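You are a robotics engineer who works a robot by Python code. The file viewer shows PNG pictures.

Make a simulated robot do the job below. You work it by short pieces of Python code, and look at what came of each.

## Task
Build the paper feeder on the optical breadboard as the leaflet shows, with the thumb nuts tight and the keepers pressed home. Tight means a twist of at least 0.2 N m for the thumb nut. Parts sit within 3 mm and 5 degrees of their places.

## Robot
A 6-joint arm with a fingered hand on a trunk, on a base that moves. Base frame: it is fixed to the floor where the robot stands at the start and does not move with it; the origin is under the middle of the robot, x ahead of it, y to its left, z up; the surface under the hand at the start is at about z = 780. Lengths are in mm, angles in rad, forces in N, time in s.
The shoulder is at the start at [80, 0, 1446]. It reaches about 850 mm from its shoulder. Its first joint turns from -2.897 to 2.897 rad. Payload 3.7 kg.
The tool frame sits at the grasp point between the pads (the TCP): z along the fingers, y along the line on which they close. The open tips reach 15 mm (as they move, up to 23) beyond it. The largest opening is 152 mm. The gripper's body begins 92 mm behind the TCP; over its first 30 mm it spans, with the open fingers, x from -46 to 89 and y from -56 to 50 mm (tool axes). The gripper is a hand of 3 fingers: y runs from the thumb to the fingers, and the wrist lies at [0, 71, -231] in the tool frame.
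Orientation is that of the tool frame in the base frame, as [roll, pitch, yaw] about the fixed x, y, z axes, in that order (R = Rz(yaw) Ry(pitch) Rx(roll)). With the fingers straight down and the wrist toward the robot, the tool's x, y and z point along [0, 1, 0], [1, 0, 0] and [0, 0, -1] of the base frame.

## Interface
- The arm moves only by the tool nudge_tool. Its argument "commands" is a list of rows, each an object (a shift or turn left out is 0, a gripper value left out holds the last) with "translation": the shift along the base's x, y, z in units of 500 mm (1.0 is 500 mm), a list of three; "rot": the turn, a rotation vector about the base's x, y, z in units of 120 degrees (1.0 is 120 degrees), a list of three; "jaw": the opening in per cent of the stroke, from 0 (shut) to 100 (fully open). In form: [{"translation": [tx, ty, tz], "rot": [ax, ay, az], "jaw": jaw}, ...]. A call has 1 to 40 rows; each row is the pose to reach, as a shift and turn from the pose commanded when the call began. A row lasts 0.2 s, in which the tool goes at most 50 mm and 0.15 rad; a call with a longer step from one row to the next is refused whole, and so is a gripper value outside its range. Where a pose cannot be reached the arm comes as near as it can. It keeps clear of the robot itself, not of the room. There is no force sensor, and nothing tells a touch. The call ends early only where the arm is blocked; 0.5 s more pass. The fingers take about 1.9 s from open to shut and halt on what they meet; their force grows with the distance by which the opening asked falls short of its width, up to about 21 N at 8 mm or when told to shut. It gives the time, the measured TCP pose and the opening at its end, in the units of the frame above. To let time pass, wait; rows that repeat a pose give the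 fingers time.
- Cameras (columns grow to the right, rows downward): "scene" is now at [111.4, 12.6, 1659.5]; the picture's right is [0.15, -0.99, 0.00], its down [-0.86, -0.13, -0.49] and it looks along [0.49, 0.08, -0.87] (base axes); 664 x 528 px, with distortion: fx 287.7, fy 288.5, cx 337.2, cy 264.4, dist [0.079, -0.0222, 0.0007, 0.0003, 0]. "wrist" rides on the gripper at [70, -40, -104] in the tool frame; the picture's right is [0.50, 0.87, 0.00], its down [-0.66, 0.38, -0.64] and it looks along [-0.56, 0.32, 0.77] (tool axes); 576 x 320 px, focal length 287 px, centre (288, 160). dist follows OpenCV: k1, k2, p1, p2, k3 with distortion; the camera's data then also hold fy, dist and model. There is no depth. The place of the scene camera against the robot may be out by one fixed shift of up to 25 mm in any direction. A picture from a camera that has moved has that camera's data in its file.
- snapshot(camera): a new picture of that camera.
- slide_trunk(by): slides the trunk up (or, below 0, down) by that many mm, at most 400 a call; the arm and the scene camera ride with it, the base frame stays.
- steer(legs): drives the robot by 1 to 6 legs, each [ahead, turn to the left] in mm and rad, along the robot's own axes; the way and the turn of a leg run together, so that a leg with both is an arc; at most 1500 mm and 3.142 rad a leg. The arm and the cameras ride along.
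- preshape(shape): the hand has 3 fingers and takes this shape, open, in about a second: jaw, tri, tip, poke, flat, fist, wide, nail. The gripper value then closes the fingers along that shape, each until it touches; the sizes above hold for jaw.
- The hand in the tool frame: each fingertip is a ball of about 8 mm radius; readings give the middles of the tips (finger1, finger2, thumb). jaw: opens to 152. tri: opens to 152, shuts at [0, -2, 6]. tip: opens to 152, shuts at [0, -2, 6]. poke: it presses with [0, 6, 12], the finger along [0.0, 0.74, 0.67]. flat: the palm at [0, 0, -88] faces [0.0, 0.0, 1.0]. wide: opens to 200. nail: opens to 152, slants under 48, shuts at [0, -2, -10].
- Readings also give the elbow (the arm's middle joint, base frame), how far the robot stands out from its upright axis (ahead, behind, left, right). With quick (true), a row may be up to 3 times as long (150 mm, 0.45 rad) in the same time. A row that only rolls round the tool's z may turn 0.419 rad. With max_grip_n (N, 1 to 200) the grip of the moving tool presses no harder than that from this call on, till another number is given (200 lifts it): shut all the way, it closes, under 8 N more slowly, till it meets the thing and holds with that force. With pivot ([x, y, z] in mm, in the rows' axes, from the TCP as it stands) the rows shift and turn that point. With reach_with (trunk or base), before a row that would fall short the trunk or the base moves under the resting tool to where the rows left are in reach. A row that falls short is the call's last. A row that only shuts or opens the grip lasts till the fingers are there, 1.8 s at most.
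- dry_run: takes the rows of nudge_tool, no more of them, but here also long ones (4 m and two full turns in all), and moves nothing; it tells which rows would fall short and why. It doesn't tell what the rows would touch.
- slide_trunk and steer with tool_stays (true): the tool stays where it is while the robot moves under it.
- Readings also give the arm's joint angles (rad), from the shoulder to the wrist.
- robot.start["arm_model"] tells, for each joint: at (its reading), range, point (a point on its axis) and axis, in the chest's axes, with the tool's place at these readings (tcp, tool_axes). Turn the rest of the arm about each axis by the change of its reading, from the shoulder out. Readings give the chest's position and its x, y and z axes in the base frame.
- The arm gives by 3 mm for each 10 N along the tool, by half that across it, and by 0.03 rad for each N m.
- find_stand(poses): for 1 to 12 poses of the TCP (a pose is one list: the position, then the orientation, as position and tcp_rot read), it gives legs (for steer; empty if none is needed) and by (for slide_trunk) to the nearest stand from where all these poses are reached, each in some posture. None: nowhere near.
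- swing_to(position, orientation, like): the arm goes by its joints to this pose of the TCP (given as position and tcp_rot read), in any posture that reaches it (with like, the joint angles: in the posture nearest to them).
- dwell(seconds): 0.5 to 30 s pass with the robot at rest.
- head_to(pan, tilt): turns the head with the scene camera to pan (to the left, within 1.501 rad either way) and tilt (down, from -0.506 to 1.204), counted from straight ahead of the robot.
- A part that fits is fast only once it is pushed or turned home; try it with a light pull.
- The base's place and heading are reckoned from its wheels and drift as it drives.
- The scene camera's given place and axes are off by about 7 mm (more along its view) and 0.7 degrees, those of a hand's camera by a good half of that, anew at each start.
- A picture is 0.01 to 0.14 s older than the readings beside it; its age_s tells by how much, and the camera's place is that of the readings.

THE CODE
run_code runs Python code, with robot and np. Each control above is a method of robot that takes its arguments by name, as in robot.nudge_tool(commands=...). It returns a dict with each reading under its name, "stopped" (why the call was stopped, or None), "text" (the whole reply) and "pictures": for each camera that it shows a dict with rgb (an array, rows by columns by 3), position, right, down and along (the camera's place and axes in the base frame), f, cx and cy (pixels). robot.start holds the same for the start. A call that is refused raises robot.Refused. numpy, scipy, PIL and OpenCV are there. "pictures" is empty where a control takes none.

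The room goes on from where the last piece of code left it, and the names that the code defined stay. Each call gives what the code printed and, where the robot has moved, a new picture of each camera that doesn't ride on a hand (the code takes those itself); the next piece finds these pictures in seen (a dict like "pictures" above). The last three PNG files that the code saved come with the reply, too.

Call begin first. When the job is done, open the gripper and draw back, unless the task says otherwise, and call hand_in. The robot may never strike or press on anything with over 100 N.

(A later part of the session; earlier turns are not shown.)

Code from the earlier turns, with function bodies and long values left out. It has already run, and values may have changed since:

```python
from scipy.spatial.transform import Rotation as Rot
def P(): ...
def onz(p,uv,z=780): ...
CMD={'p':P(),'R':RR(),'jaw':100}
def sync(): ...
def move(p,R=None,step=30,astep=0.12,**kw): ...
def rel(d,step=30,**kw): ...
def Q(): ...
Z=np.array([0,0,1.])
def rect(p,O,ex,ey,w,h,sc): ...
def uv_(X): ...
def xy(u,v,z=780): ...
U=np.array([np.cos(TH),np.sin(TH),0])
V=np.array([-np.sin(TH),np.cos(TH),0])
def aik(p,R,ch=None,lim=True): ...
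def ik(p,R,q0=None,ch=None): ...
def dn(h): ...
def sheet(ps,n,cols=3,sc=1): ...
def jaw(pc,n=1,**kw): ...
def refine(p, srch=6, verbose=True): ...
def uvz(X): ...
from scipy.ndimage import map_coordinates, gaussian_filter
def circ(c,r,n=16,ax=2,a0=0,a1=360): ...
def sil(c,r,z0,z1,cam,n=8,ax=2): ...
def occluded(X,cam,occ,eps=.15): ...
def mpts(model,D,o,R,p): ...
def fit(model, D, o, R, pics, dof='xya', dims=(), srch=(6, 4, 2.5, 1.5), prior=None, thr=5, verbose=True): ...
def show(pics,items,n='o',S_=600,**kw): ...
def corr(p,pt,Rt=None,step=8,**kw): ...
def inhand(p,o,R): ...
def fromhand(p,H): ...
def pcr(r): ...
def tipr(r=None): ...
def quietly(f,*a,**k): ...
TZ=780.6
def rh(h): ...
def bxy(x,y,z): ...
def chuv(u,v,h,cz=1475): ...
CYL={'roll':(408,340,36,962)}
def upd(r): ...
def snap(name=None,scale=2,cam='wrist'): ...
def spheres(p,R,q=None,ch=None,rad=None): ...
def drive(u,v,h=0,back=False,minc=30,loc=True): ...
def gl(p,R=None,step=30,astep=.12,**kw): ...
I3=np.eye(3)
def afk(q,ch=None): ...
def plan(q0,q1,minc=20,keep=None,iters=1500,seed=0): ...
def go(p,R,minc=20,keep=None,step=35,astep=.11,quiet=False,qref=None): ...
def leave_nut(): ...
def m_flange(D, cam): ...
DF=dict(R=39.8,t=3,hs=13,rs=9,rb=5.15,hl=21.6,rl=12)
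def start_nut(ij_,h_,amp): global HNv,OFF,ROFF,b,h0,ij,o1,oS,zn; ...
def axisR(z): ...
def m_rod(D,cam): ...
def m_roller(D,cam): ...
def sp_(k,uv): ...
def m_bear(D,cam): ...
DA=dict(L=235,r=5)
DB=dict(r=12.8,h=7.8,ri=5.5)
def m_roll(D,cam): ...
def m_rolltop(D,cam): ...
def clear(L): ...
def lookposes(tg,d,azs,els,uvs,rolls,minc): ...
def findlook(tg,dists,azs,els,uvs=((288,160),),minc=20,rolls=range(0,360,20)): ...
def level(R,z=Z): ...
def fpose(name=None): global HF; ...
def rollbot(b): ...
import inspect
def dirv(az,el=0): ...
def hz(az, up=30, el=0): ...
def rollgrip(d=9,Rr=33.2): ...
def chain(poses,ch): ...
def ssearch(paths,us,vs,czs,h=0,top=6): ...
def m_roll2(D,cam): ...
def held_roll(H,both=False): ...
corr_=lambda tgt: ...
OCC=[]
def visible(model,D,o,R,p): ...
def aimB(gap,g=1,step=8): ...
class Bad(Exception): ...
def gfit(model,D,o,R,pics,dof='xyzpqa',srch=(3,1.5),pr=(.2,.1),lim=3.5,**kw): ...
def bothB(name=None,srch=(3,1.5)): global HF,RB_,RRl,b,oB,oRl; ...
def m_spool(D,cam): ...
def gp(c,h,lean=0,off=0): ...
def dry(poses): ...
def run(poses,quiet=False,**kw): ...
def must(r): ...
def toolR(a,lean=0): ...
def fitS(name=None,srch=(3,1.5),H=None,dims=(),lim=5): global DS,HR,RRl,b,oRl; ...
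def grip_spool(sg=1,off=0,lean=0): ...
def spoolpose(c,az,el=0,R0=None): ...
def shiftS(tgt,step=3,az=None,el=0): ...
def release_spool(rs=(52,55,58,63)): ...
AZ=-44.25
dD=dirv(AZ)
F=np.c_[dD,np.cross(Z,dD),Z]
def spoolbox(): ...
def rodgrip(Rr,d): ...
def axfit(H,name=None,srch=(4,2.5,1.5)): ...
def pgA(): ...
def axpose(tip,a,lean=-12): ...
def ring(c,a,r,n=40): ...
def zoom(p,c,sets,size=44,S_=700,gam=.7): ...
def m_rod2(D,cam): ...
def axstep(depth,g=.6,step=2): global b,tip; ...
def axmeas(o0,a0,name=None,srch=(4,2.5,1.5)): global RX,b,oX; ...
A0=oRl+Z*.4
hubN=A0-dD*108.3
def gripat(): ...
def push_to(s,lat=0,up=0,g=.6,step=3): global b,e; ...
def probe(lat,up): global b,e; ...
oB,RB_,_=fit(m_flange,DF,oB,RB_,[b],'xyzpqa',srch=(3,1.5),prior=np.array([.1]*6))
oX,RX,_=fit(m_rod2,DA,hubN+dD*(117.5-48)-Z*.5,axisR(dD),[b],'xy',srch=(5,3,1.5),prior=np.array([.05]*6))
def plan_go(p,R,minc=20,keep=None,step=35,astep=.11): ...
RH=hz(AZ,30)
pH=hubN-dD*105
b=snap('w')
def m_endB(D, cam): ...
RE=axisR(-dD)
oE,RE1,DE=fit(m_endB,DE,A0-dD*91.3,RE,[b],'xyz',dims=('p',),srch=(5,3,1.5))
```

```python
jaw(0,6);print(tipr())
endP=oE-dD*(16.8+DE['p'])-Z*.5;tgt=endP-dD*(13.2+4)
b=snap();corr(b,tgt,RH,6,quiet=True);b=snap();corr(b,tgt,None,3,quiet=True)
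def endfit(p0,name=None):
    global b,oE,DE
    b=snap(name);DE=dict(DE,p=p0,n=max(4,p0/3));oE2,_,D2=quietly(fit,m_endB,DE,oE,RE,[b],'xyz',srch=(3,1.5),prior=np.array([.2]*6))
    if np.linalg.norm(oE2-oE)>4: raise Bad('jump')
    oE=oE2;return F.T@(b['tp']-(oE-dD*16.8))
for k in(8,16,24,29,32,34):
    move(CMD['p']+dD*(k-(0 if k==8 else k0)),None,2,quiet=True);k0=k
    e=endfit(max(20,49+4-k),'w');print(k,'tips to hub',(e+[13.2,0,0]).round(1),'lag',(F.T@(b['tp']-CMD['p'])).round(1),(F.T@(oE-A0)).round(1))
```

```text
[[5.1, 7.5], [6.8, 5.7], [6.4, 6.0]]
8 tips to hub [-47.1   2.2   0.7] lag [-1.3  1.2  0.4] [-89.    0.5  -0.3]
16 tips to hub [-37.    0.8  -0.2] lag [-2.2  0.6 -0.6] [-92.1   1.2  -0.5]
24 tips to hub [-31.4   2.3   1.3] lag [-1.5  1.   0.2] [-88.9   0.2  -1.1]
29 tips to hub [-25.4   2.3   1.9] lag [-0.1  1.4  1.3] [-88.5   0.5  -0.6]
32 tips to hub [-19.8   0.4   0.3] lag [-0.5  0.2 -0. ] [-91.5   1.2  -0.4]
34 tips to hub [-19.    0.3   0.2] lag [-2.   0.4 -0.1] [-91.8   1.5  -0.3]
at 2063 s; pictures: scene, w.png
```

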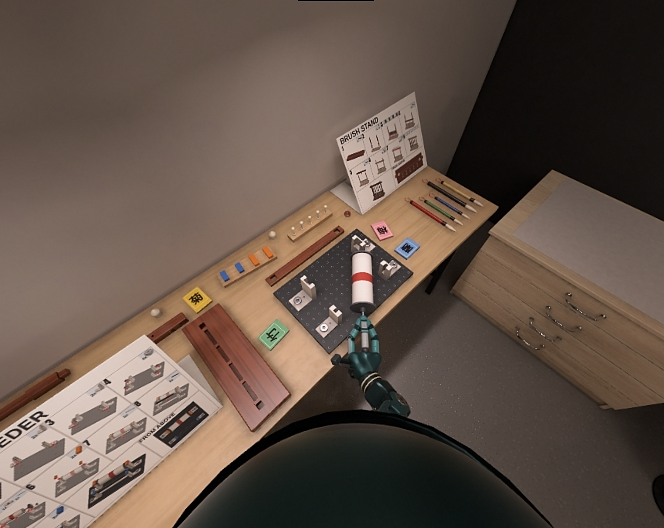

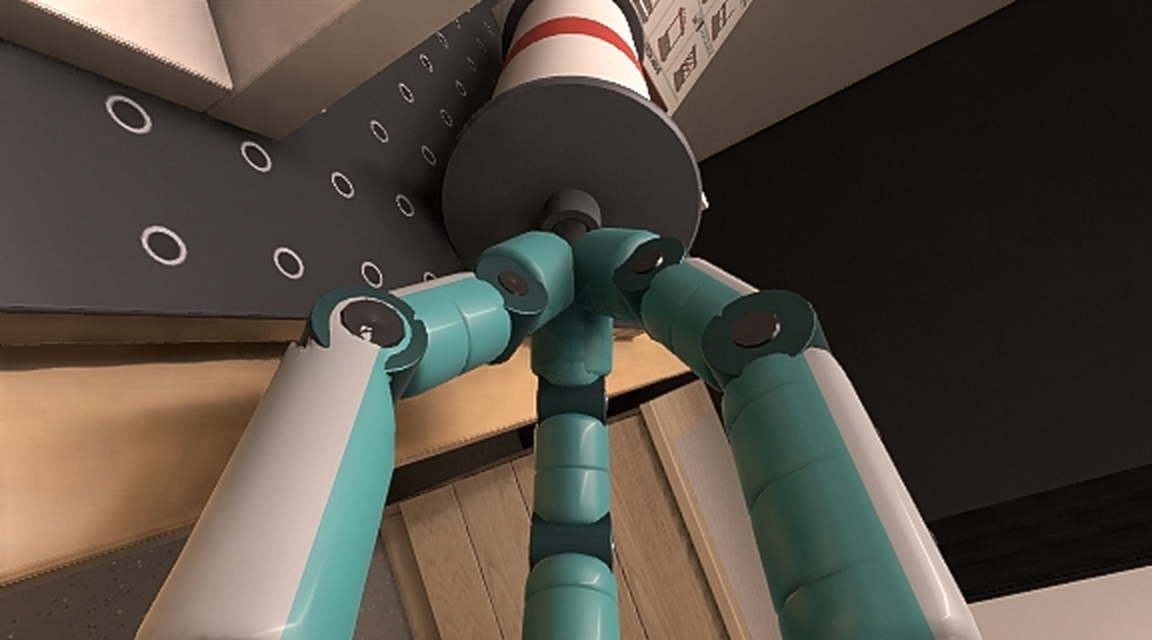

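```python
rel(-dD*12,3,quiet=True);jaw(pcr(26),2);vs=[snap('w')]
rel(-dD*25,6,quiet=True);vs.append(snap())
def silcirc(r,z0,z1,cam,n=64):
    # outline of a short cylinder (z0 far, z1 near the camera side)
    X,T=circ((0,0,0),r,n)[:2];X=X.copy();nr=X/r;face=((np.array(cam)-X)*nr)[:,:2].sum(1)>0
    zf,zn=(z0,z1) if cam[2]>z1 else (z1,z0);X[:,2]=np.where(face,zf,zn);return (X,T)
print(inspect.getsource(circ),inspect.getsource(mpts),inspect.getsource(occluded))
sheet([zoom(p,oE-dD*26,[],size=110,S_=770) for p in vs],'z',cols=2)
```

```text
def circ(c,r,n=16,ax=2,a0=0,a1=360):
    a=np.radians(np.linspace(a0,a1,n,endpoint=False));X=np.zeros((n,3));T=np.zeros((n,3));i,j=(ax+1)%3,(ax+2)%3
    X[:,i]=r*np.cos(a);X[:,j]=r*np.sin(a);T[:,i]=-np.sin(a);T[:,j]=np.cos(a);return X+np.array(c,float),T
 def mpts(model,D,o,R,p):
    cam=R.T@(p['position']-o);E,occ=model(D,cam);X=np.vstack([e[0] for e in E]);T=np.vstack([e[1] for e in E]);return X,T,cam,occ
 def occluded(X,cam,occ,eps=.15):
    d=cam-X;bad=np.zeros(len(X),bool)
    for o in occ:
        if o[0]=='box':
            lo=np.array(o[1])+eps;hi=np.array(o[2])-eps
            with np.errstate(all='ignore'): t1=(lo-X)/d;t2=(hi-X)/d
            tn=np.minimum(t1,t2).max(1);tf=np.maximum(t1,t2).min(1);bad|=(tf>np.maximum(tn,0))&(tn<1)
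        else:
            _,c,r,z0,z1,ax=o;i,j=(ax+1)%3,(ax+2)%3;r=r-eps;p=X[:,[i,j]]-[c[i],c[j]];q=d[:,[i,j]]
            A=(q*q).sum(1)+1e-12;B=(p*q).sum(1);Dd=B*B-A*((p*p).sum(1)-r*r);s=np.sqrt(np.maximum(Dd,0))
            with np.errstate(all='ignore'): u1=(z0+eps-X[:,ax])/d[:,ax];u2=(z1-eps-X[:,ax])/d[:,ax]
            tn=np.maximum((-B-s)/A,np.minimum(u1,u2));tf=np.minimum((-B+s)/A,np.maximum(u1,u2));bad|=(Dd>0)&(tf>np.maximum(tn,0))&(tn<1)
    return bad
at 2067 s; pictures: scene, w.png, z.png
```

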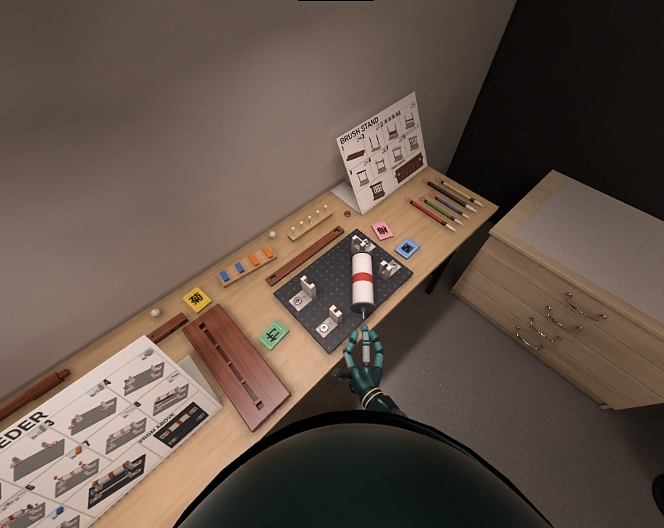

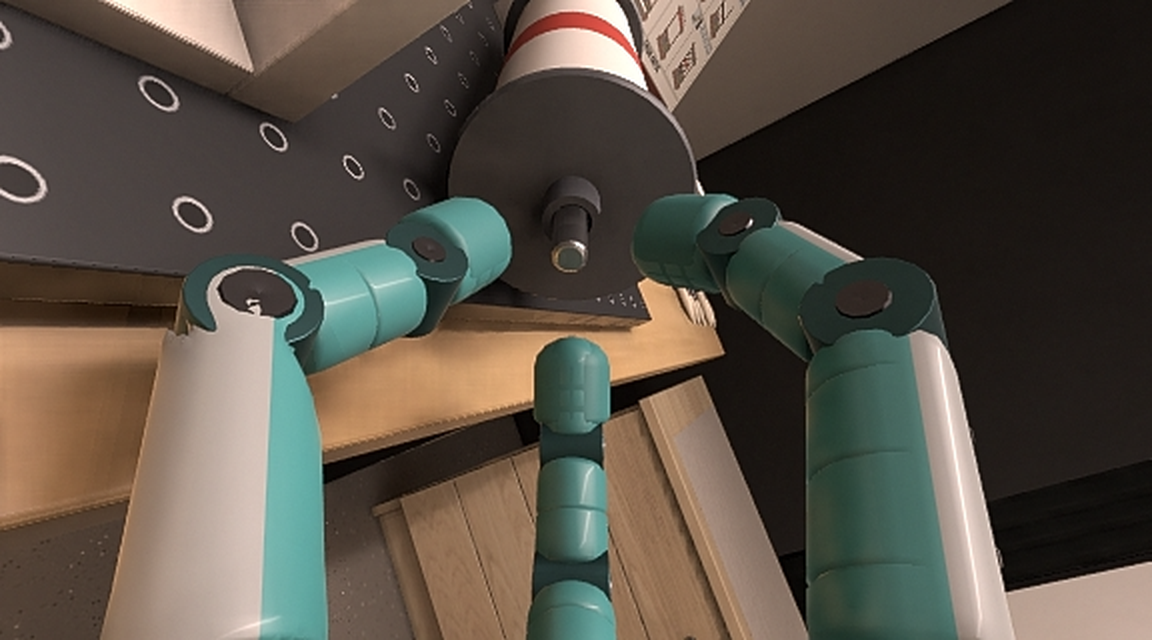

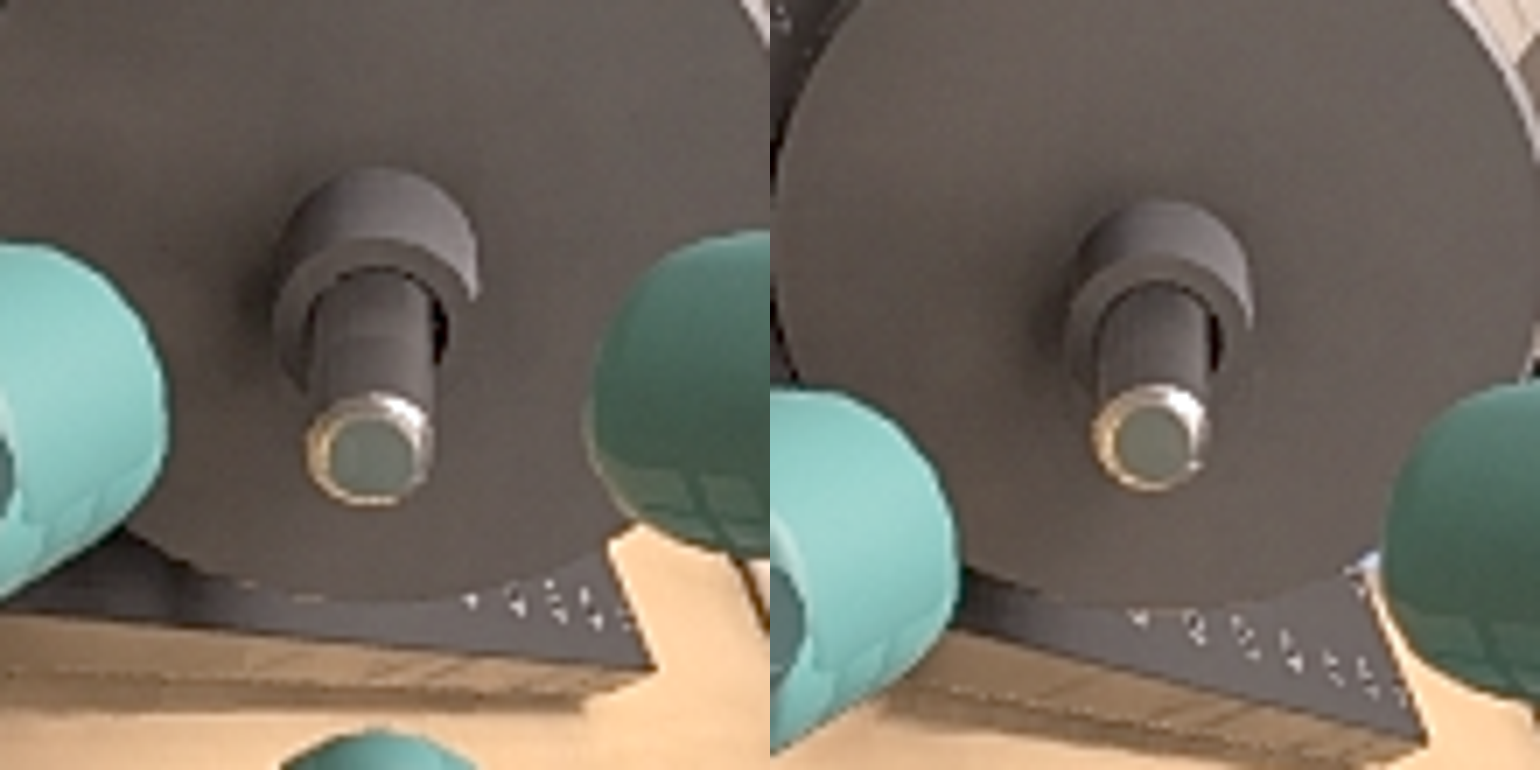

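```python
def m_endB(D,cam):
    t=3.8;h=16.8;p=h+D['p'];dz=D['dz']
    E=[silcirc(D['R'],D['c'],t-D['c'],cam),circ((0,0,h),9,24),circ((0,0,t),9,24)]+sil((0,0,0),9,t,h,cam,6)
    oc=[('cyl',(0,0,0),39.3,.6,t-.6,2),('cyl',(0,0,0),9,t-.5,h,2),('cyl',(0,dz,0),5,h,p-1.2,2)]
    E+=sil((0,dz,0),5,h+1,p-2,cam,6)+[circ((0,dz,p-1.2),5,24)]
    return E,oc
DE=dict(p=20,dz=.6,R=39.9,c=.5)
for p in vs:
    o_,_,D_=fit(m_endB,DE,A0-dD*91,RE,[p],'xyz',dims=('p',),srch=(3,1.5));print(F.T@(o_-A0))
oE,_,DE=fit(m_endB,DE,A0-dD*91,RE,vs,'xyz',dims=('p','dz'),srch=(3,1.5));print(F.T@(oE-A0));show(vs,[(m_endB,DE,oE,RE)],S_=700)
CYL['axle']=(*uv_(hubN-dD*10),14,844)
must(gl(CMD['p']-dD*30,None,15,minc=0))
must(go(bxy(470,0,1020),rh(135),25))
pg=xy(413,794,TZ+14.3)
for u,v in((35,485),(0,500),(-30,500)):
  for cz in(1450,1420):
    ch=chuv(u,v,0,cz);o_=[]
    for h in range(-180,180,10):
        c=chain([(pg+Z*70,dn(h)),(pg,dn(h))],ch)
        if c and c[0]>.15:
            cl=clear(spheres(pg,dn(h),c[1][-1],ch,24));cl.pop('table');k=min(cl,key=cl.get);o_.append((h,round(float(c[0]),2),k,cl[k]))
    print(u,v,cz,sorted(o_,key=lambda a:-a[1])[:5])
```

```text
fit n [112] med 0.16 uvz [ 407.96 -378.36  837.1 ] yaw 45.75 zax [-0.819  0.574  0.   ] {'p': 19.37}
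[-92.959   2.272  -0.835]
fit n [118] med 0.32 uvz [ 409.24 -381.6   837.51] yaw 45.75 zax [-0.819  0.574  0.   ] {'p': 19.95}
[-89.778   0.847  -0.419]
fit n [104, 113] med 0.49 uvz [ 408.52 -380.19  837.33] yaw 45.75 zax [-0.819  0.574  0.   ] {'p': 19.55, 'dz': 0.37}
[-91.279   1.357  -0.603]
t2068 uvz [ 326.1 -297.8  838.2] h -134.2 w 34.8 m 0.64 cz 1449  
t2075 uvz [ 430.7 -314.8 1019.8] h 90.8 w 34.8 m 0.29 cz 1449  
35 485 1450 [(-180, 0.78, 'rack', 3), (-90, 0.76, 'rack', 10), (-80, 0.75, 'rack', 17), (170, 0.73, 'rack', 10), (-170, 0.68, 'rack', -4)]
35 485 1420 [(-90, 0.74, 'rack', 10), (-180, 0.73, 'rack', 3), (-170, 0.66, 'rack', -4), (-80, 0.65, 'rack', 17), (170, 0.63, 'rack', 10)]
0 500 1450 [(-90, 0.76, 'rack', 10), (170, 0.73, 'rack', 10), (-180, 0.7, 'rack', 3), (-100, 0.67, 'rack', 4), (-80, 0.66, 'rack', 17)]
0 500 1420 [(-180, 0.77, 'rack', 3), (-100, 0.72, 'rack', 4), (-90, 0.72, 'rack', 10), (170, 0.7, 'rack', 10), (-80, 0.63, 'rack', 17)]
-30 500 1450 [(-180, 0.61, 'rack', 3), (-100, 0.61, 'rack', 4), (-110, 0.54, 'rack', -1), (-170, 0.52, 'rack', -4), (170, 0.51, 'rack', 10)]
-30 500 1420 [(-100, 0.77, 'rack', 4), (170, 0.76, 'rack', 10), (-180, 0.74, 'rack', 3), (-90, 0.74, 'rack', 10), (160, 0.67, 'rack', 17)]
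at 2075 s; pictures: scene, o.png
```

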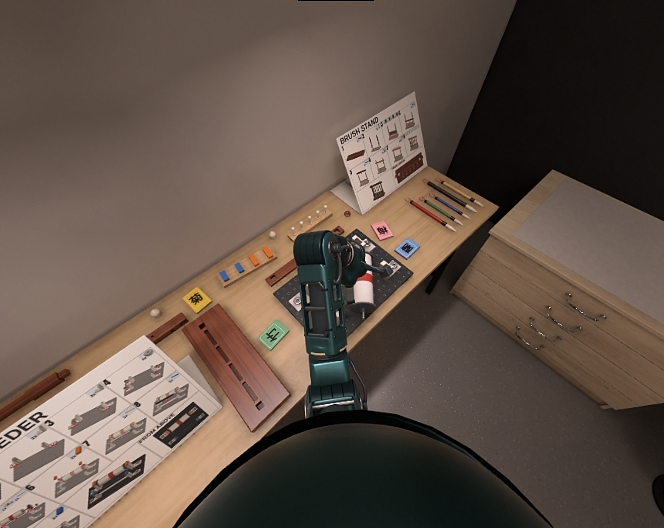

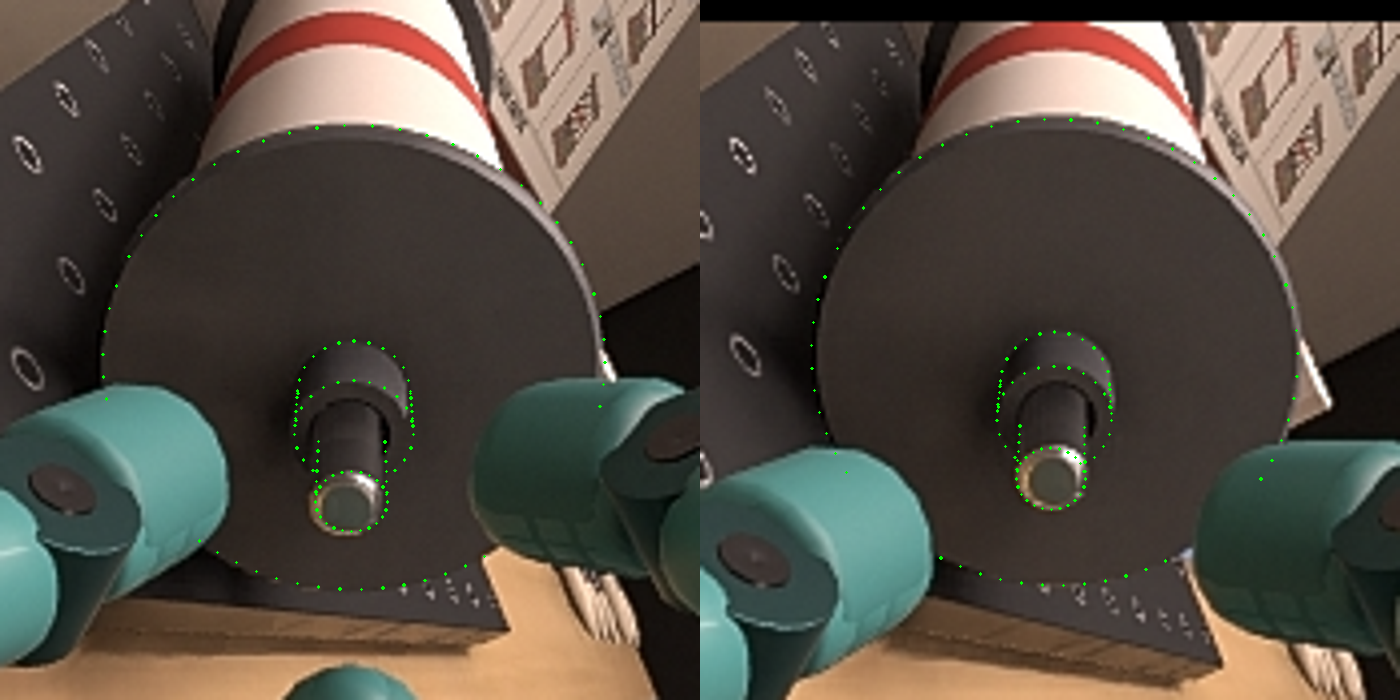

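```python
must(drive(20,490,0,back=True))
jaw(pcr(23))
oR2=xy(413,794,TZ);Rg=dn(155)
must(go(oR2+Z*75,Rg,20));v1=snap('w')
must(gl(oR2+Z*50+U*20,Rg,15,quiet=True));v2=snap()
must(gl(oR2+Z*50,Rg,15,quiet=True));v3=snap()
c=onz(v1,np.array([288,130.]),TZ+7.8)
def findbear(p,guess,z):
    im=rect(p,np.r_[guess[:2],z]-U*30-V*30,U,V,60,60,4).astype('f4');red=np.clip(im[...,0]-1.9*im[...,1],0,None)*(im[...,0]>40);m=red>8
    ys,xs=np.nonzero(m);print('red px',len(xs));return np.r_[guess[:2],z-7.8]+U*(xs.mean()/4-30)+V*(ys.mean()/4-30)
o0=findbear(v3,oR2,TZ+7.8);print(uvz(o0))
oR2,_,DB2=fit(m_bear,DB,o0,I3,[v1,v2,v3],'xyz',dims=('r',),srch=(4,2.5,1.5));show([v1,v2,v3],[(m_bear,DB2,oR2,I3)],S_=600)
```

```text
{'leaf': 86, 'column': 69}  loc: inl 31 / 157 vspan -481.0 748.0 shift [-2.7 -1.8] turn -0.53
base [ 11. 502.] 0.1
t2086 uvz [411.7 792.1 856.6] h 155.2 w 29.2 m 0.64 cz 1448  
red px 3160
[411.442 797.572 780.6  ]
fit n [74, 37, 74] med 0.48 uvz [411.58 796.1  781.33] yaw -9.25 zax [0. 0. 1.] {'r': 12.0}
at 2088 s; pictures: scene, w.png, o.png
```

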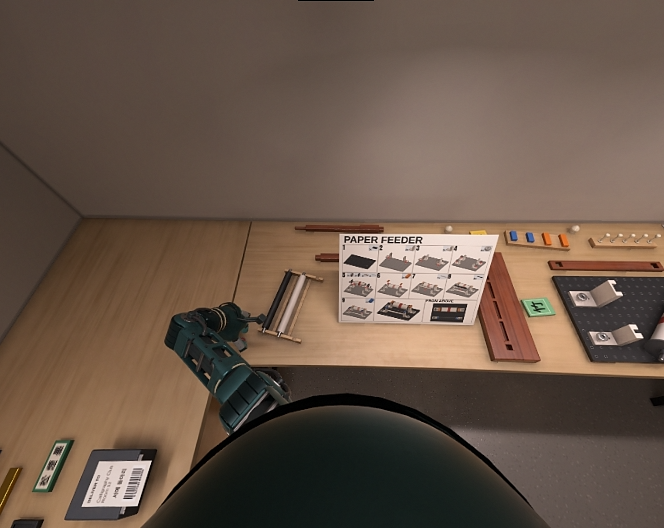

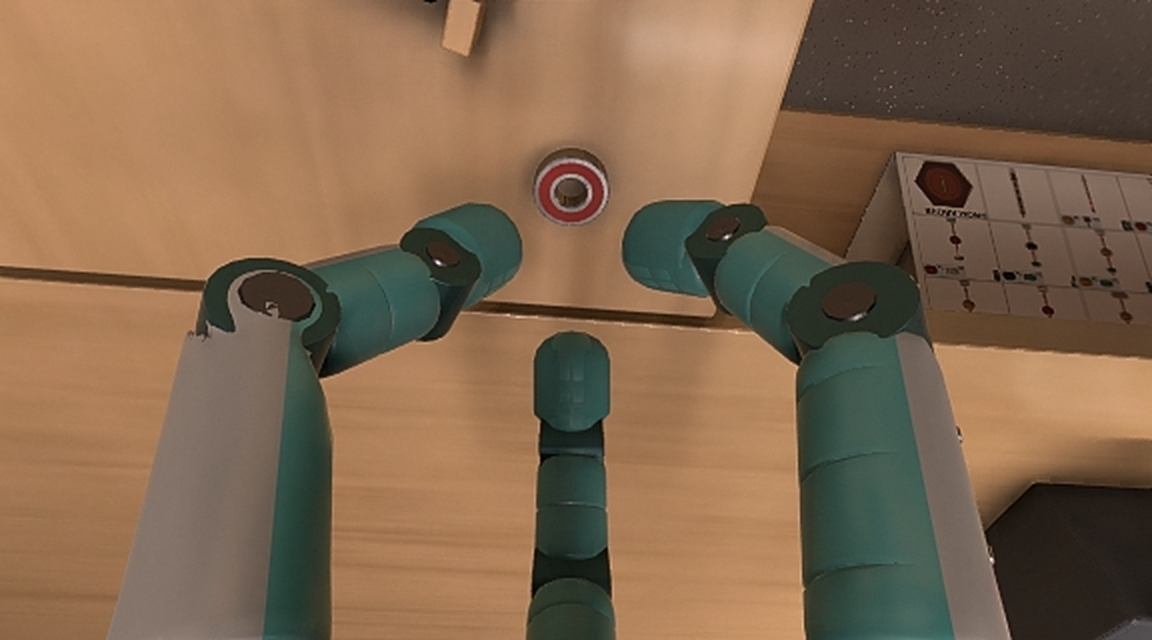

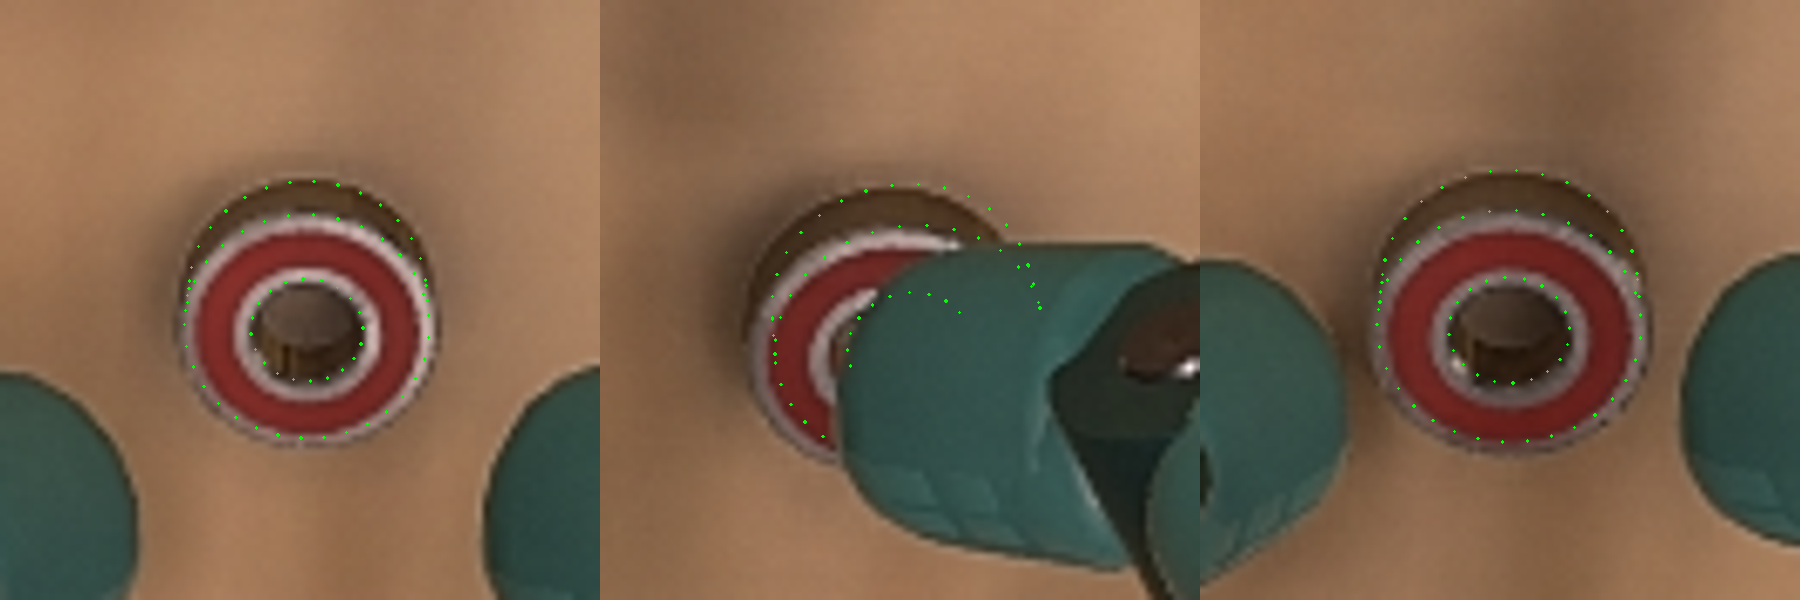

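```python
def m_bear2(D,cam):
    h=D['h'];s=h if cam[2]>h/2 else 0
    X,T=circ((0,0,0),D['r'],40);face=((np.array(cam)-X)*X)[:,:2].sum(1)>0;X[:,2]=np.where(face,(h-s)+(.4 if s else -.4),s-(.4 if s else -.4))
    return [circ((0,0,s),D['ro'],32),circ((0,0,s),D['rn'],24),(X,T)],[('cyl',(0,0,0),D['r']-.3,.5,h-.5,2)]
DB2=dict(h=8.0,r=13.0,ro=10.9,rn=7.1)
for p in(v1,v3): o_,_,D_=fit(m_bear2,DB2,np.r_[oR2[:2],TZ],I3,[p],'xy',dims=('r','ro','rn'),srch=(2.5,1.5,1.2))
DB2=D_;oR2=o_
jaw(pcr(27),2)
def overB(z,step=4):
    global b,oR2
    corr(b,np.r_[oR2[:2],TZ+z],Rg,step,quiet=True);b=snap();o_,_=gfit(m_bear2,DB2,oR2,I3,[b],'xy',srch=(3,1.5),pr=(.05,.05));oR2=o_;print(z,'bearing in hand',inhand(b,oR2,I3)[0].round(2),'tp z',round(b['tp'][2]-TZ,1),'lag',(b['tp']-CMD['p']).round(1),tipr())
b=snap();overB(30,8);overB(20);overB(16,2)
o_,R_,_=fit(m_bear2,DB2,oR2,I3,[b],'xyz',srch=(2,1.5));show([b],[(m_bear2,DB2,oR2,I3)],S_=700)
```

```text
fit n [95] med 0.07 uvz [411.47 796.9  780.6 ] yaw -9.25 zax [0. 0. 1.] {'r': 12.8, 'ro': 11.05, 'rn': 7.19}
fit n [93] med 0.28 uvz [411.71 796.43 780.6 ] yaw -9.25 zax [0. 0. 1.] {'r': 12.16, 'ro': 11.84, 'rn': 6.26}
30 bearing in hand [ 0.3  0.3 29.7] tp z 29.7 lag [-0.5  0.8  0.4] [[27.3, 5.8], [27.9, 5.9], [26.9, 6.4]]
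20 bearing in hand [ 0.32 -1.26 18.59] tp z 18.6 lag [-0.8  1.2 -1. ] [[27.3, 5.8], [27.9, 5.9], [26.9, 6.4]]
16 bearing in hand [-0.64  0.03 16.7 ] tp z 16.7 lag [-0.8  0.9 -0.3] [[27.3, 5.8], [27.9, 5.9], [26.9, 6.4]]
fit n [92] med 0.32 uvz [413.07 796.57 781.74] yaw -9.25 zax [0. 0. 1.] {}
at 2092 s; pictures: scene, o.png
```

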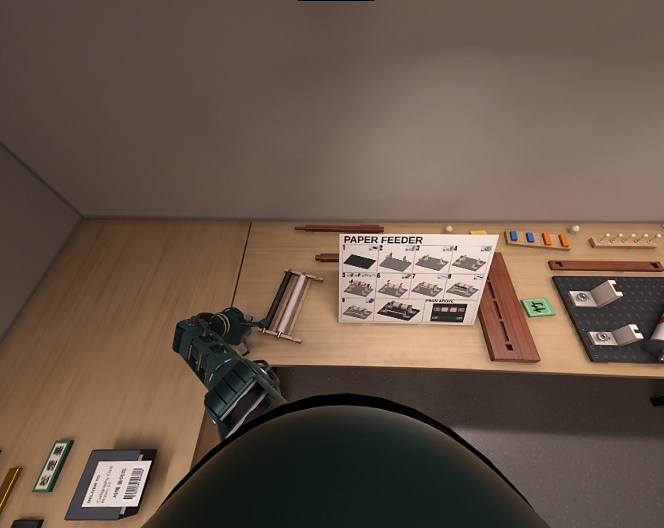

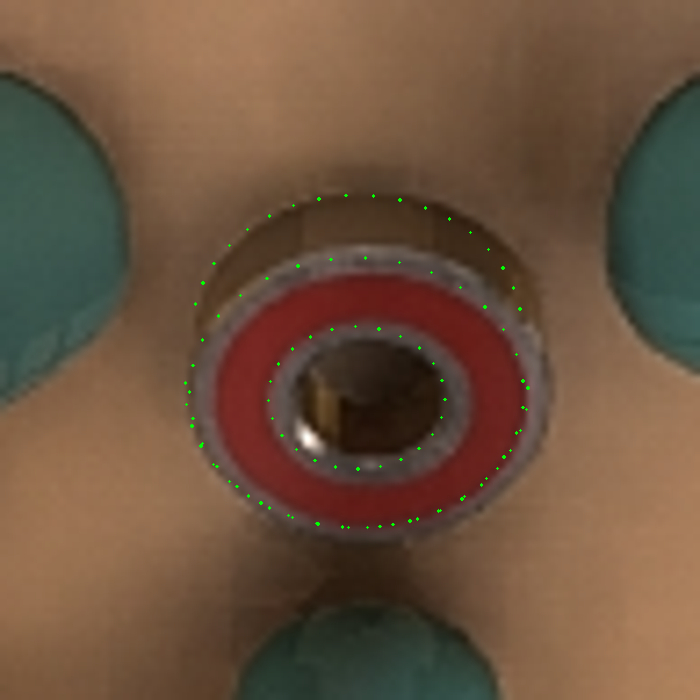

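```python
def redpic(p):
    q=dict(p);a=p['rgb'].astype('f4');g=np.clip(a[...,0]-1.55*a[...,1],0,None)*2;q['g']=gaussian_filter(np.dstack([g]*3),(.5,.5,0));return q
def m_seal(D,cam):
    s=D['h'] if cam[2]>D['h']/2 else 0;return [circ((0,0,s),D['ro'],40),circ((0,0,s),D['rn'],28)],[]
DSe=dict(h=7.9,ro=11.0,rn=7.2)
for p in(v1,v3,b): o_,_,D_=fit(m_seal,DSe,np.r_[oR2[:2],TZ],I3,[redpic(p)],'xy',dims=('ro','rn'),srch=(4,2.5,1.5))
DSe=dict(h=7.9,ro=D_['ro'],rn=D_['rn']);oR2=o_
def overB(z,step=4):
    global b,oR2
    corr(b,np.r_[oR2[:2],TZ+z],Rg,step,quiet=True);b=snap();o_,_=gfit(m_seal,DSe,oR2,I3,[redpic(b)],'xy',srch=(4,2.5,1.5),pr=(.02,.02));oR2=o_;print(z,'bearing in hand',inhand(b,oR2,I3)[0].round(2),'tp z',round(b['tp'][2]-TZ,1),'lag',(b['tp']-CMD['p']).round(1),tipr())
overB(15,1.5);overB(14,1.5)
show([b],[(m_seal,DSe,oR2,I3)],S_=700)
```

```text
fit n [68] med 0.06 uvz [411.47 797.03 780.6 ] yaw -9.25 zax [0. 0. 1.] {'ro': 10.74, 'rn': 7.48}
fit n [68] med 0.05 uvz [411.42 797.49 780.6 ] yaw -9.25 zax [0. 0. 1.] {'ro': 10.89, 'rn': 7.5}
fit n [68] med 0.04 uvz [411.95 797.85 780.6 ] yaw -9.25 zax [0. 0. 1.] {'ro': 10.97, 'rn': 7.39}
15 bearing in hand [-1.56  0.78 16.3 ] tp z 16.3 lag [-0.1 -1.5  1. ] [[27.3, 5.8], [27.9, 5.9], [26.9, 6.4]]
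14 bearing in hand [ 0.26 -0.11 14.9 ] tp z 14.9 lag [-0.2 -2.1  1.9] [[27.3, 5.8], [27.9, 5.9], [26.9, 6.4]]
at 2093 s; pictures: scene, o.png
```

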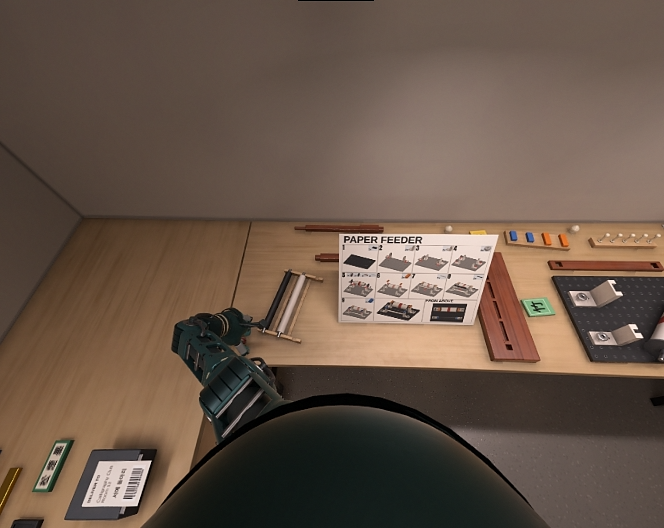

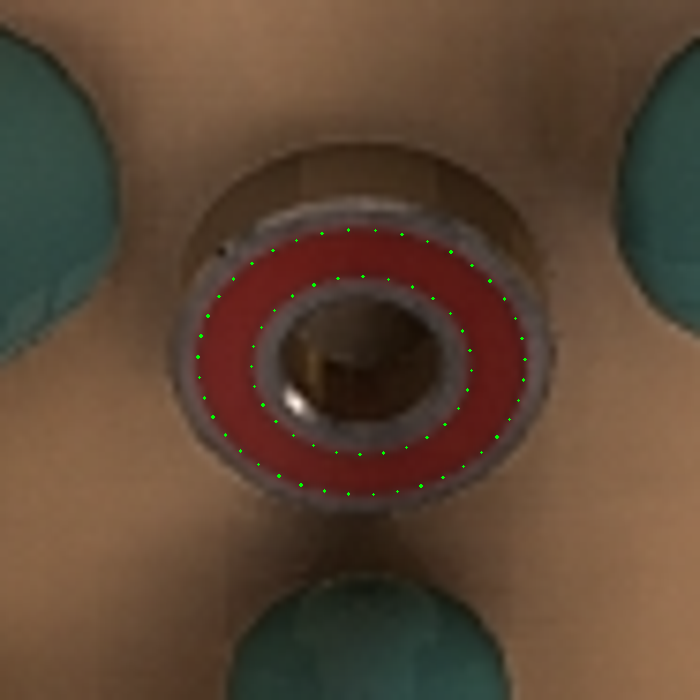

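```python
for r_ in(24,21,19,17,15): jaw(pcr(r_),2);print(r_,tipr(),round(P()[2]-TZ,1))
def bearfit(H,name=None,lim=4):
    b=snap(name);o,R=gfit(m_seal,DSe,*fromhand(b,H),[redpic(b)],'xyzpq',srch=(5,3,1.5),pr=(.03,.03),lim=lim);H=inhand(b,o,R);print('bearing in hand',H[0].round(2),'axis',H[1][:,2].round(3),'z',round(o[2]-TZ,1));return b,o,R,H
b=snap();HBe=inhand(b,oR2,I3);b,o_,R_,HBe=bearfit(HBe)
rel([0,0,10],2,quiet=True);b,o_,R_,HBe=bearfit(HBe,'w',12);print(tipr());show([b],[(m_seal,DSe,o_,R_)],S_=700)
```

```text
24 [[19.8, 5.7], [20.9, 4.8], [21.4, 4.9]] 12.1
21 [[19.1, 3.9], [17.7, 4.4], [18.9, 4.4]] 12.1
19 [[19.1, 3.9], [17.7, 4.4], [18.9, 4.4]] 12.3
17 [[18.3, 5.0], [17.7, 4.4], [18.9, 4.4]] 12.1
15 [[18.3, 5.0], [17.7, 4.4], [18.9, 4.4]] 12.1
Traceback (most recent call last):
  File "code197", line 4, in <module>
    b=snap();HBe=inhand(b,oR2,I3);b,o_,R_,HBe=bearfit(HBe)
                                              ~~~~~~~^^^^^
  File "code197", line 3, in bearfit
    b=snap(name);o,R=gfit(m_seal,DSe,*fromhand(b,H),[redpic(b)],'xyzpq',srch=(5,3,1.5),pr=(.03,.03),lim=lim);H=inhand(b,o,R);print('bearing in hand',H[0].round(2),'axis',H[1][:,2].round(3),'z',round(o[2]-TZ,1));return b,o,R,H
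                     ~~~~^^^^^^^^^^^^^^^^^^^^^^^^^^^^^^^^^^^^^^^^^^^^^^^^^^^^^^^^^^^^^^^^^^^^^^^^^^^^^^^^^^^
  File "code150", line 4, in gfit
    if np.linalg.norm(o2-o)>lim: raise Bad('fit jumped %.1f'%np.linalg.norm(o2-o))
                                 ^^^^^^^^^^^^^^^^^^^^^^^^^^^^^^^^^^^^^^^^^^^^^^^^^
Bad: fit jumped 4.3
at 2097 s; pictures: scene
```

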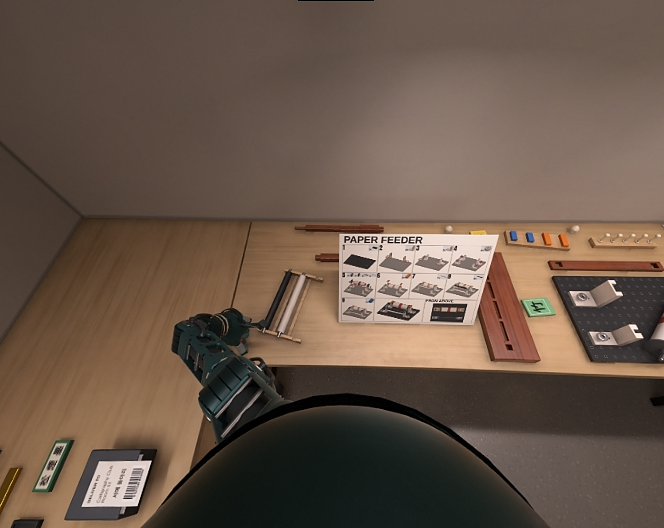

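```python
b=snap('w');o_,R_,_=fit(m_seal,DSe,oR2,I3,[redpic(b)],'xy',srch=(5,3,1.5));print(inhand(b,o_,R_)[0])
o2_,R2_,_=fit(m_seal,DSe,o_,I3,[redpic(b)],'xyzpq',srch=(3,1.5));print(inhand(b,o2_,R2_)[0])
show([b],[(m_seal,DSe,o_,R_)],S_=700)
```

```text
fit n [61] med 0.27 uvz [411.76 798.44 780.6 ] yaw -9.25 zax [0. 0. 1.] {}
[ 1.026 -0.419 12.105]
fit n [61] med 0.04 uvz [411.67 799.98 778.52] yaw -9.25 zax [-0.002 -0.001  1.   ] {}
[-0.328  0.332 14.181]
at 2097 s; pictures: w.png, o.png
```

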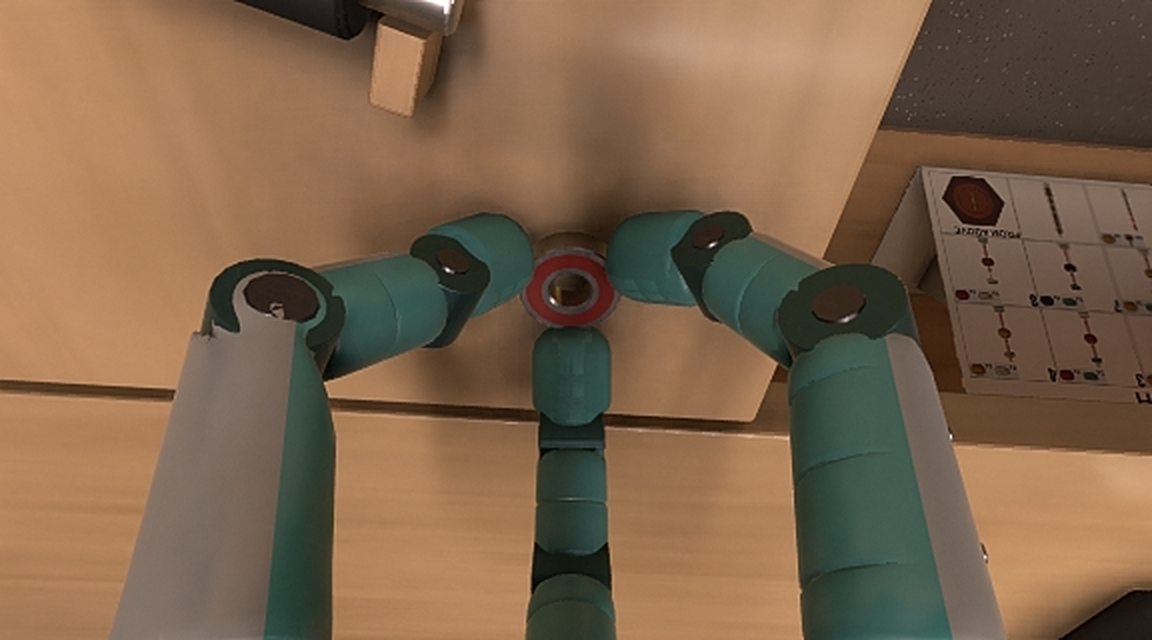

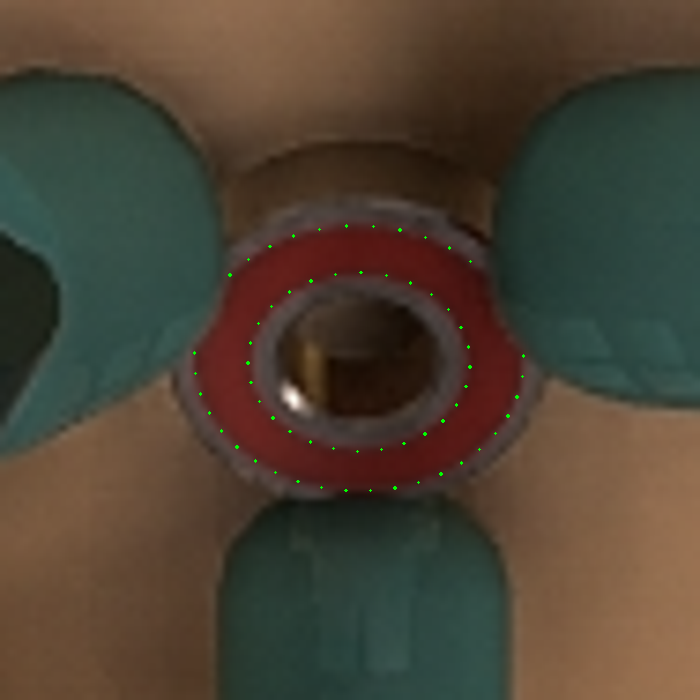

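```python
HBe=inhand(b,o2_,R2_)
rel([0,0,10],2,quiet=True);b,o_,R_,HBe=bearfit(HBe,None,14);print(tipr())
upd(robot.dwell(seconds=3));b,o_,R_,HBe=bearfit(HBe,'w',14);print(tipr());show([b],[(m_seal,DSe,o_,R_)],S_=700)
```

```text
bearing in hand [ 7.62 -5.64  6.07] axis [-0.171  0.06  -0.983] z 16.3
[[12.9, 3.5], [13.7, 4.1], [14.6, 3.9]]
bearing in hand [ 7.14 -2.16 10.01] axis [-0.341 -0.181 -0.922] z 12.2
[[15.0, 6.3], [15.9, 6.9], [15.0, 5.7]]
at 2102 s; pictures: scene, w.png, o.png
```

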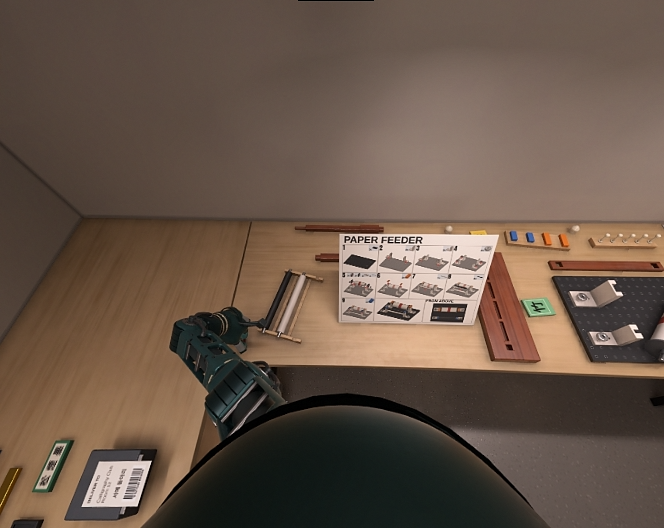

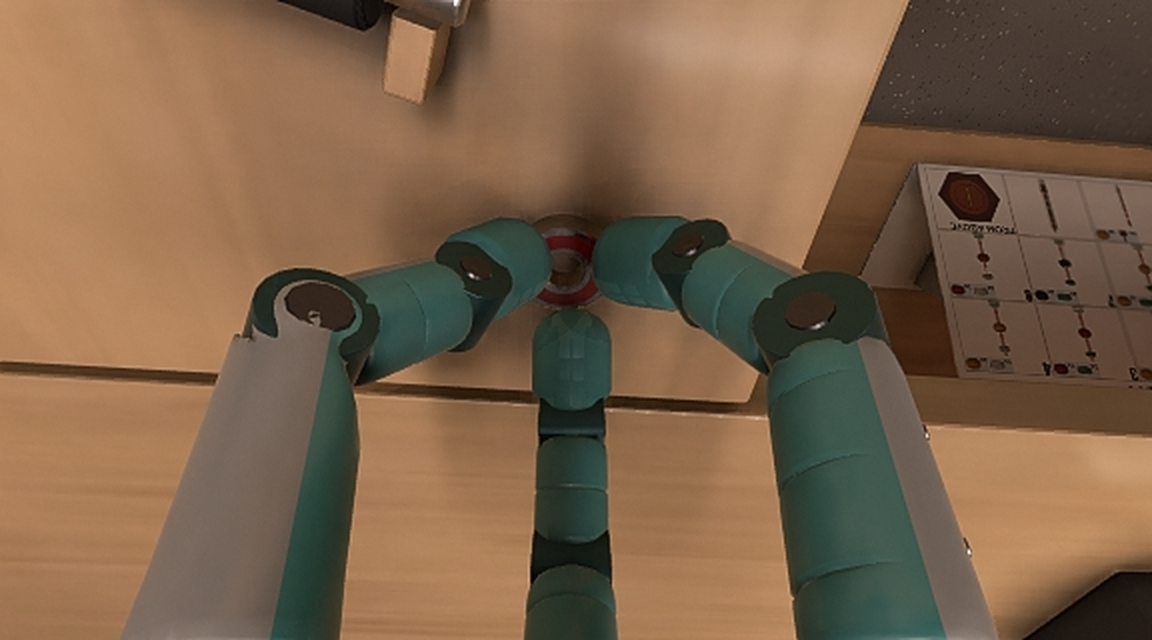

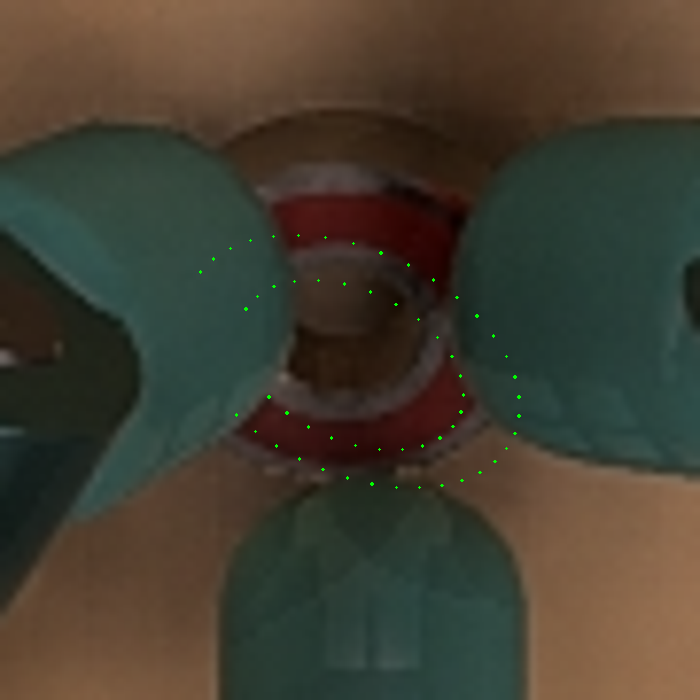

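```python
rel([0,0,50],12,quiet=True)
r=upd(robot.preshape(shape='nail'));CMD['jaw']=100;sync()
for pc in(40,30,26,22,18):
    r=jaw(pc,4);print(pc,r['width'],r['fingertips'])
jaw(26,3);b=snap('w')
```

```text
40 59.5 [[32.6, 18.8, -0.5], [-32.7, 18.8, -2.7], [0.2, -38.1, -1.5]]
30 46.9 [[27.7, 14.9, -9.8], [-27.4, 15.1, -10.4], [0.2, -31.1, -10.1]]
26 38.1 [[24.9, 14.4, -9.9], [-23.9, 14.4, -9.6], [-0.3, -28.0, -10.0]]
22 32.8 [[22.4, 12.5, -10.0], [-22.0, 12.8, -9.8], [0.4, -25.4, -10.8]]
18 28.0 [[20.0, 9.9, -9.8], [-18.8, 11.2, -9.7], [-0.6, -21.9, -9.9]]
at 2113 s; pictures: scene, w.png
```

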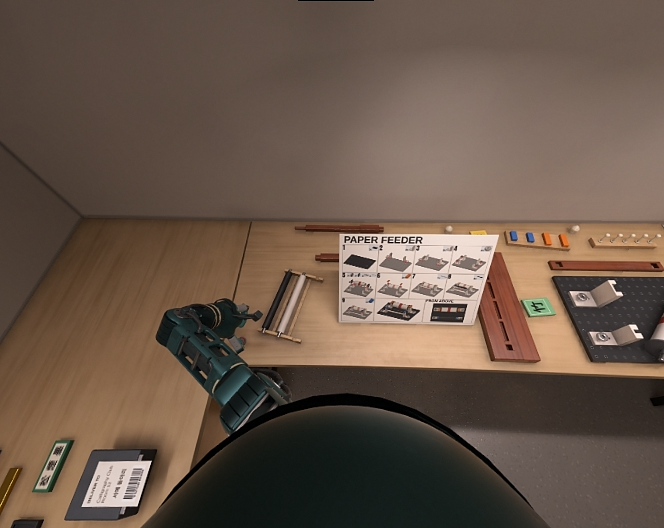

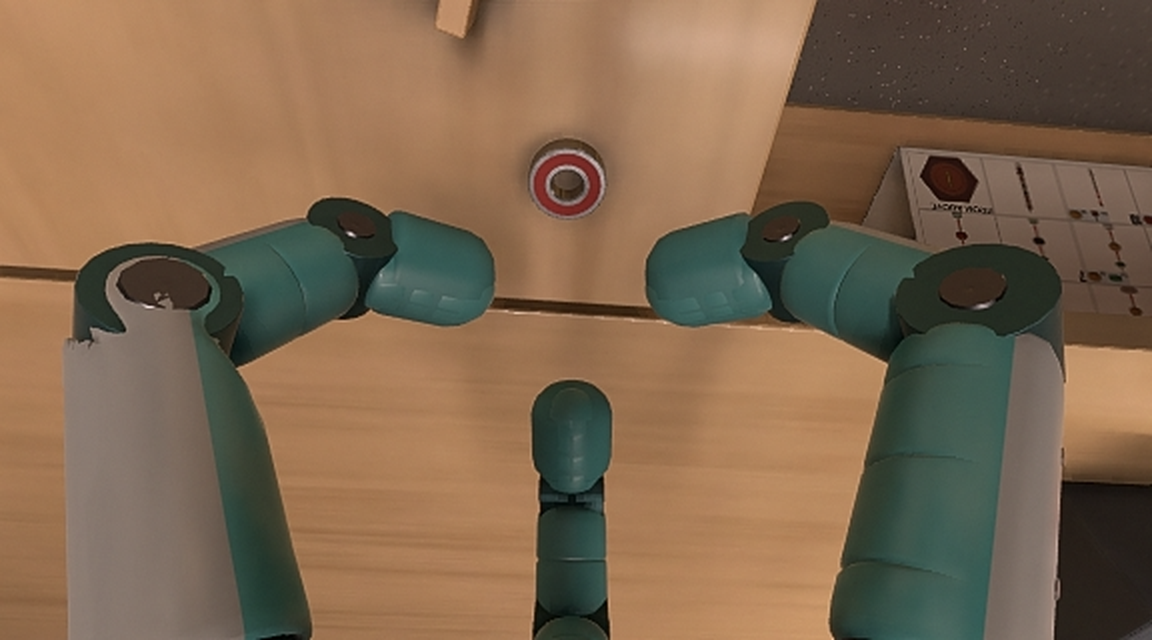

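```python
oR2,_,_=fit(m_seal,DSe,oR2,I3,[redpic(b)],'xy',srch=(5,3,1.5))
overB(25,8);overB(10,4);overB(4,2)
def downto(z):
    global b
    move(np.r_[CMD['p'][:2],CMD['p'][2]+z],None,1,quiet=True);b=snap();o_,R_=gfit(m_seal,DSe,oR2,I3,[redpic(b)],'xyz',srch=(4,2.5,1.5),pr=(.02,.02),lim=6)
    print('cmd z',round(CMD['p'][2]-TZ,1),'tp z',round(b['tp'][2]-TZ,1),'bearing in hand',inhand(b,o_,I3)[0].round(2),tipr())
for k in range(4): downto(-1.5)
snap('w');
```

```text
fit n [68] med 0.26 uvz [412.86 797.96 780.6 ] yaw -9.25 zax [0. 0. 1.] {}
25 bearing in hand [-0.84 -0.11 25.7 ] tp z 25.7 lag [ 0.5 -0.4  0.6] [[27.7, -9.7], [27.2, -10.0], [27.5, -10.5]]
10 bearing in hand [ 0.13 -1.13 10.09] tp z 10.1 lag [-0.1 -0.7  0.7] [[27.7, -9.7], [27.2, -10.0], [27.5, -10.5]]
4 bearing in hand [0.21 0.54 4.1 ] tp z 4.1 lag [ 0.1 -0.5  0.8] [[27.7, -9.7], [27.2, -10.0], [27.5, -10.5]]
cmd z 1.8 tp z 2.5 bearing in hand [0.11 0.86 3.19] [[27.7, -9.7], [27.2, -10.0], [27.5, -10.5]]
cmd z 0.3 tp z 1.6 bearing in hand [-0.13  0.89  2.4 ] [[27.7, -9.7], [27.2, -10.0], [27.5, -10.5]]
cmd z -1.2 tp z -0.4 bearing in hand [-0.05  0.17  0.01] [[27.7, -9.7], [27.2, -10.0], [27.5, -10.5]]
cmd z -2.7 tp z -1.4 bearing in hand [ 0.07  0.31 -0.89] [[27.7, -9.7], [27.2, -10.0], [27.5, -10.5]]
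at 2120 s; pictures: scene, w.png
```

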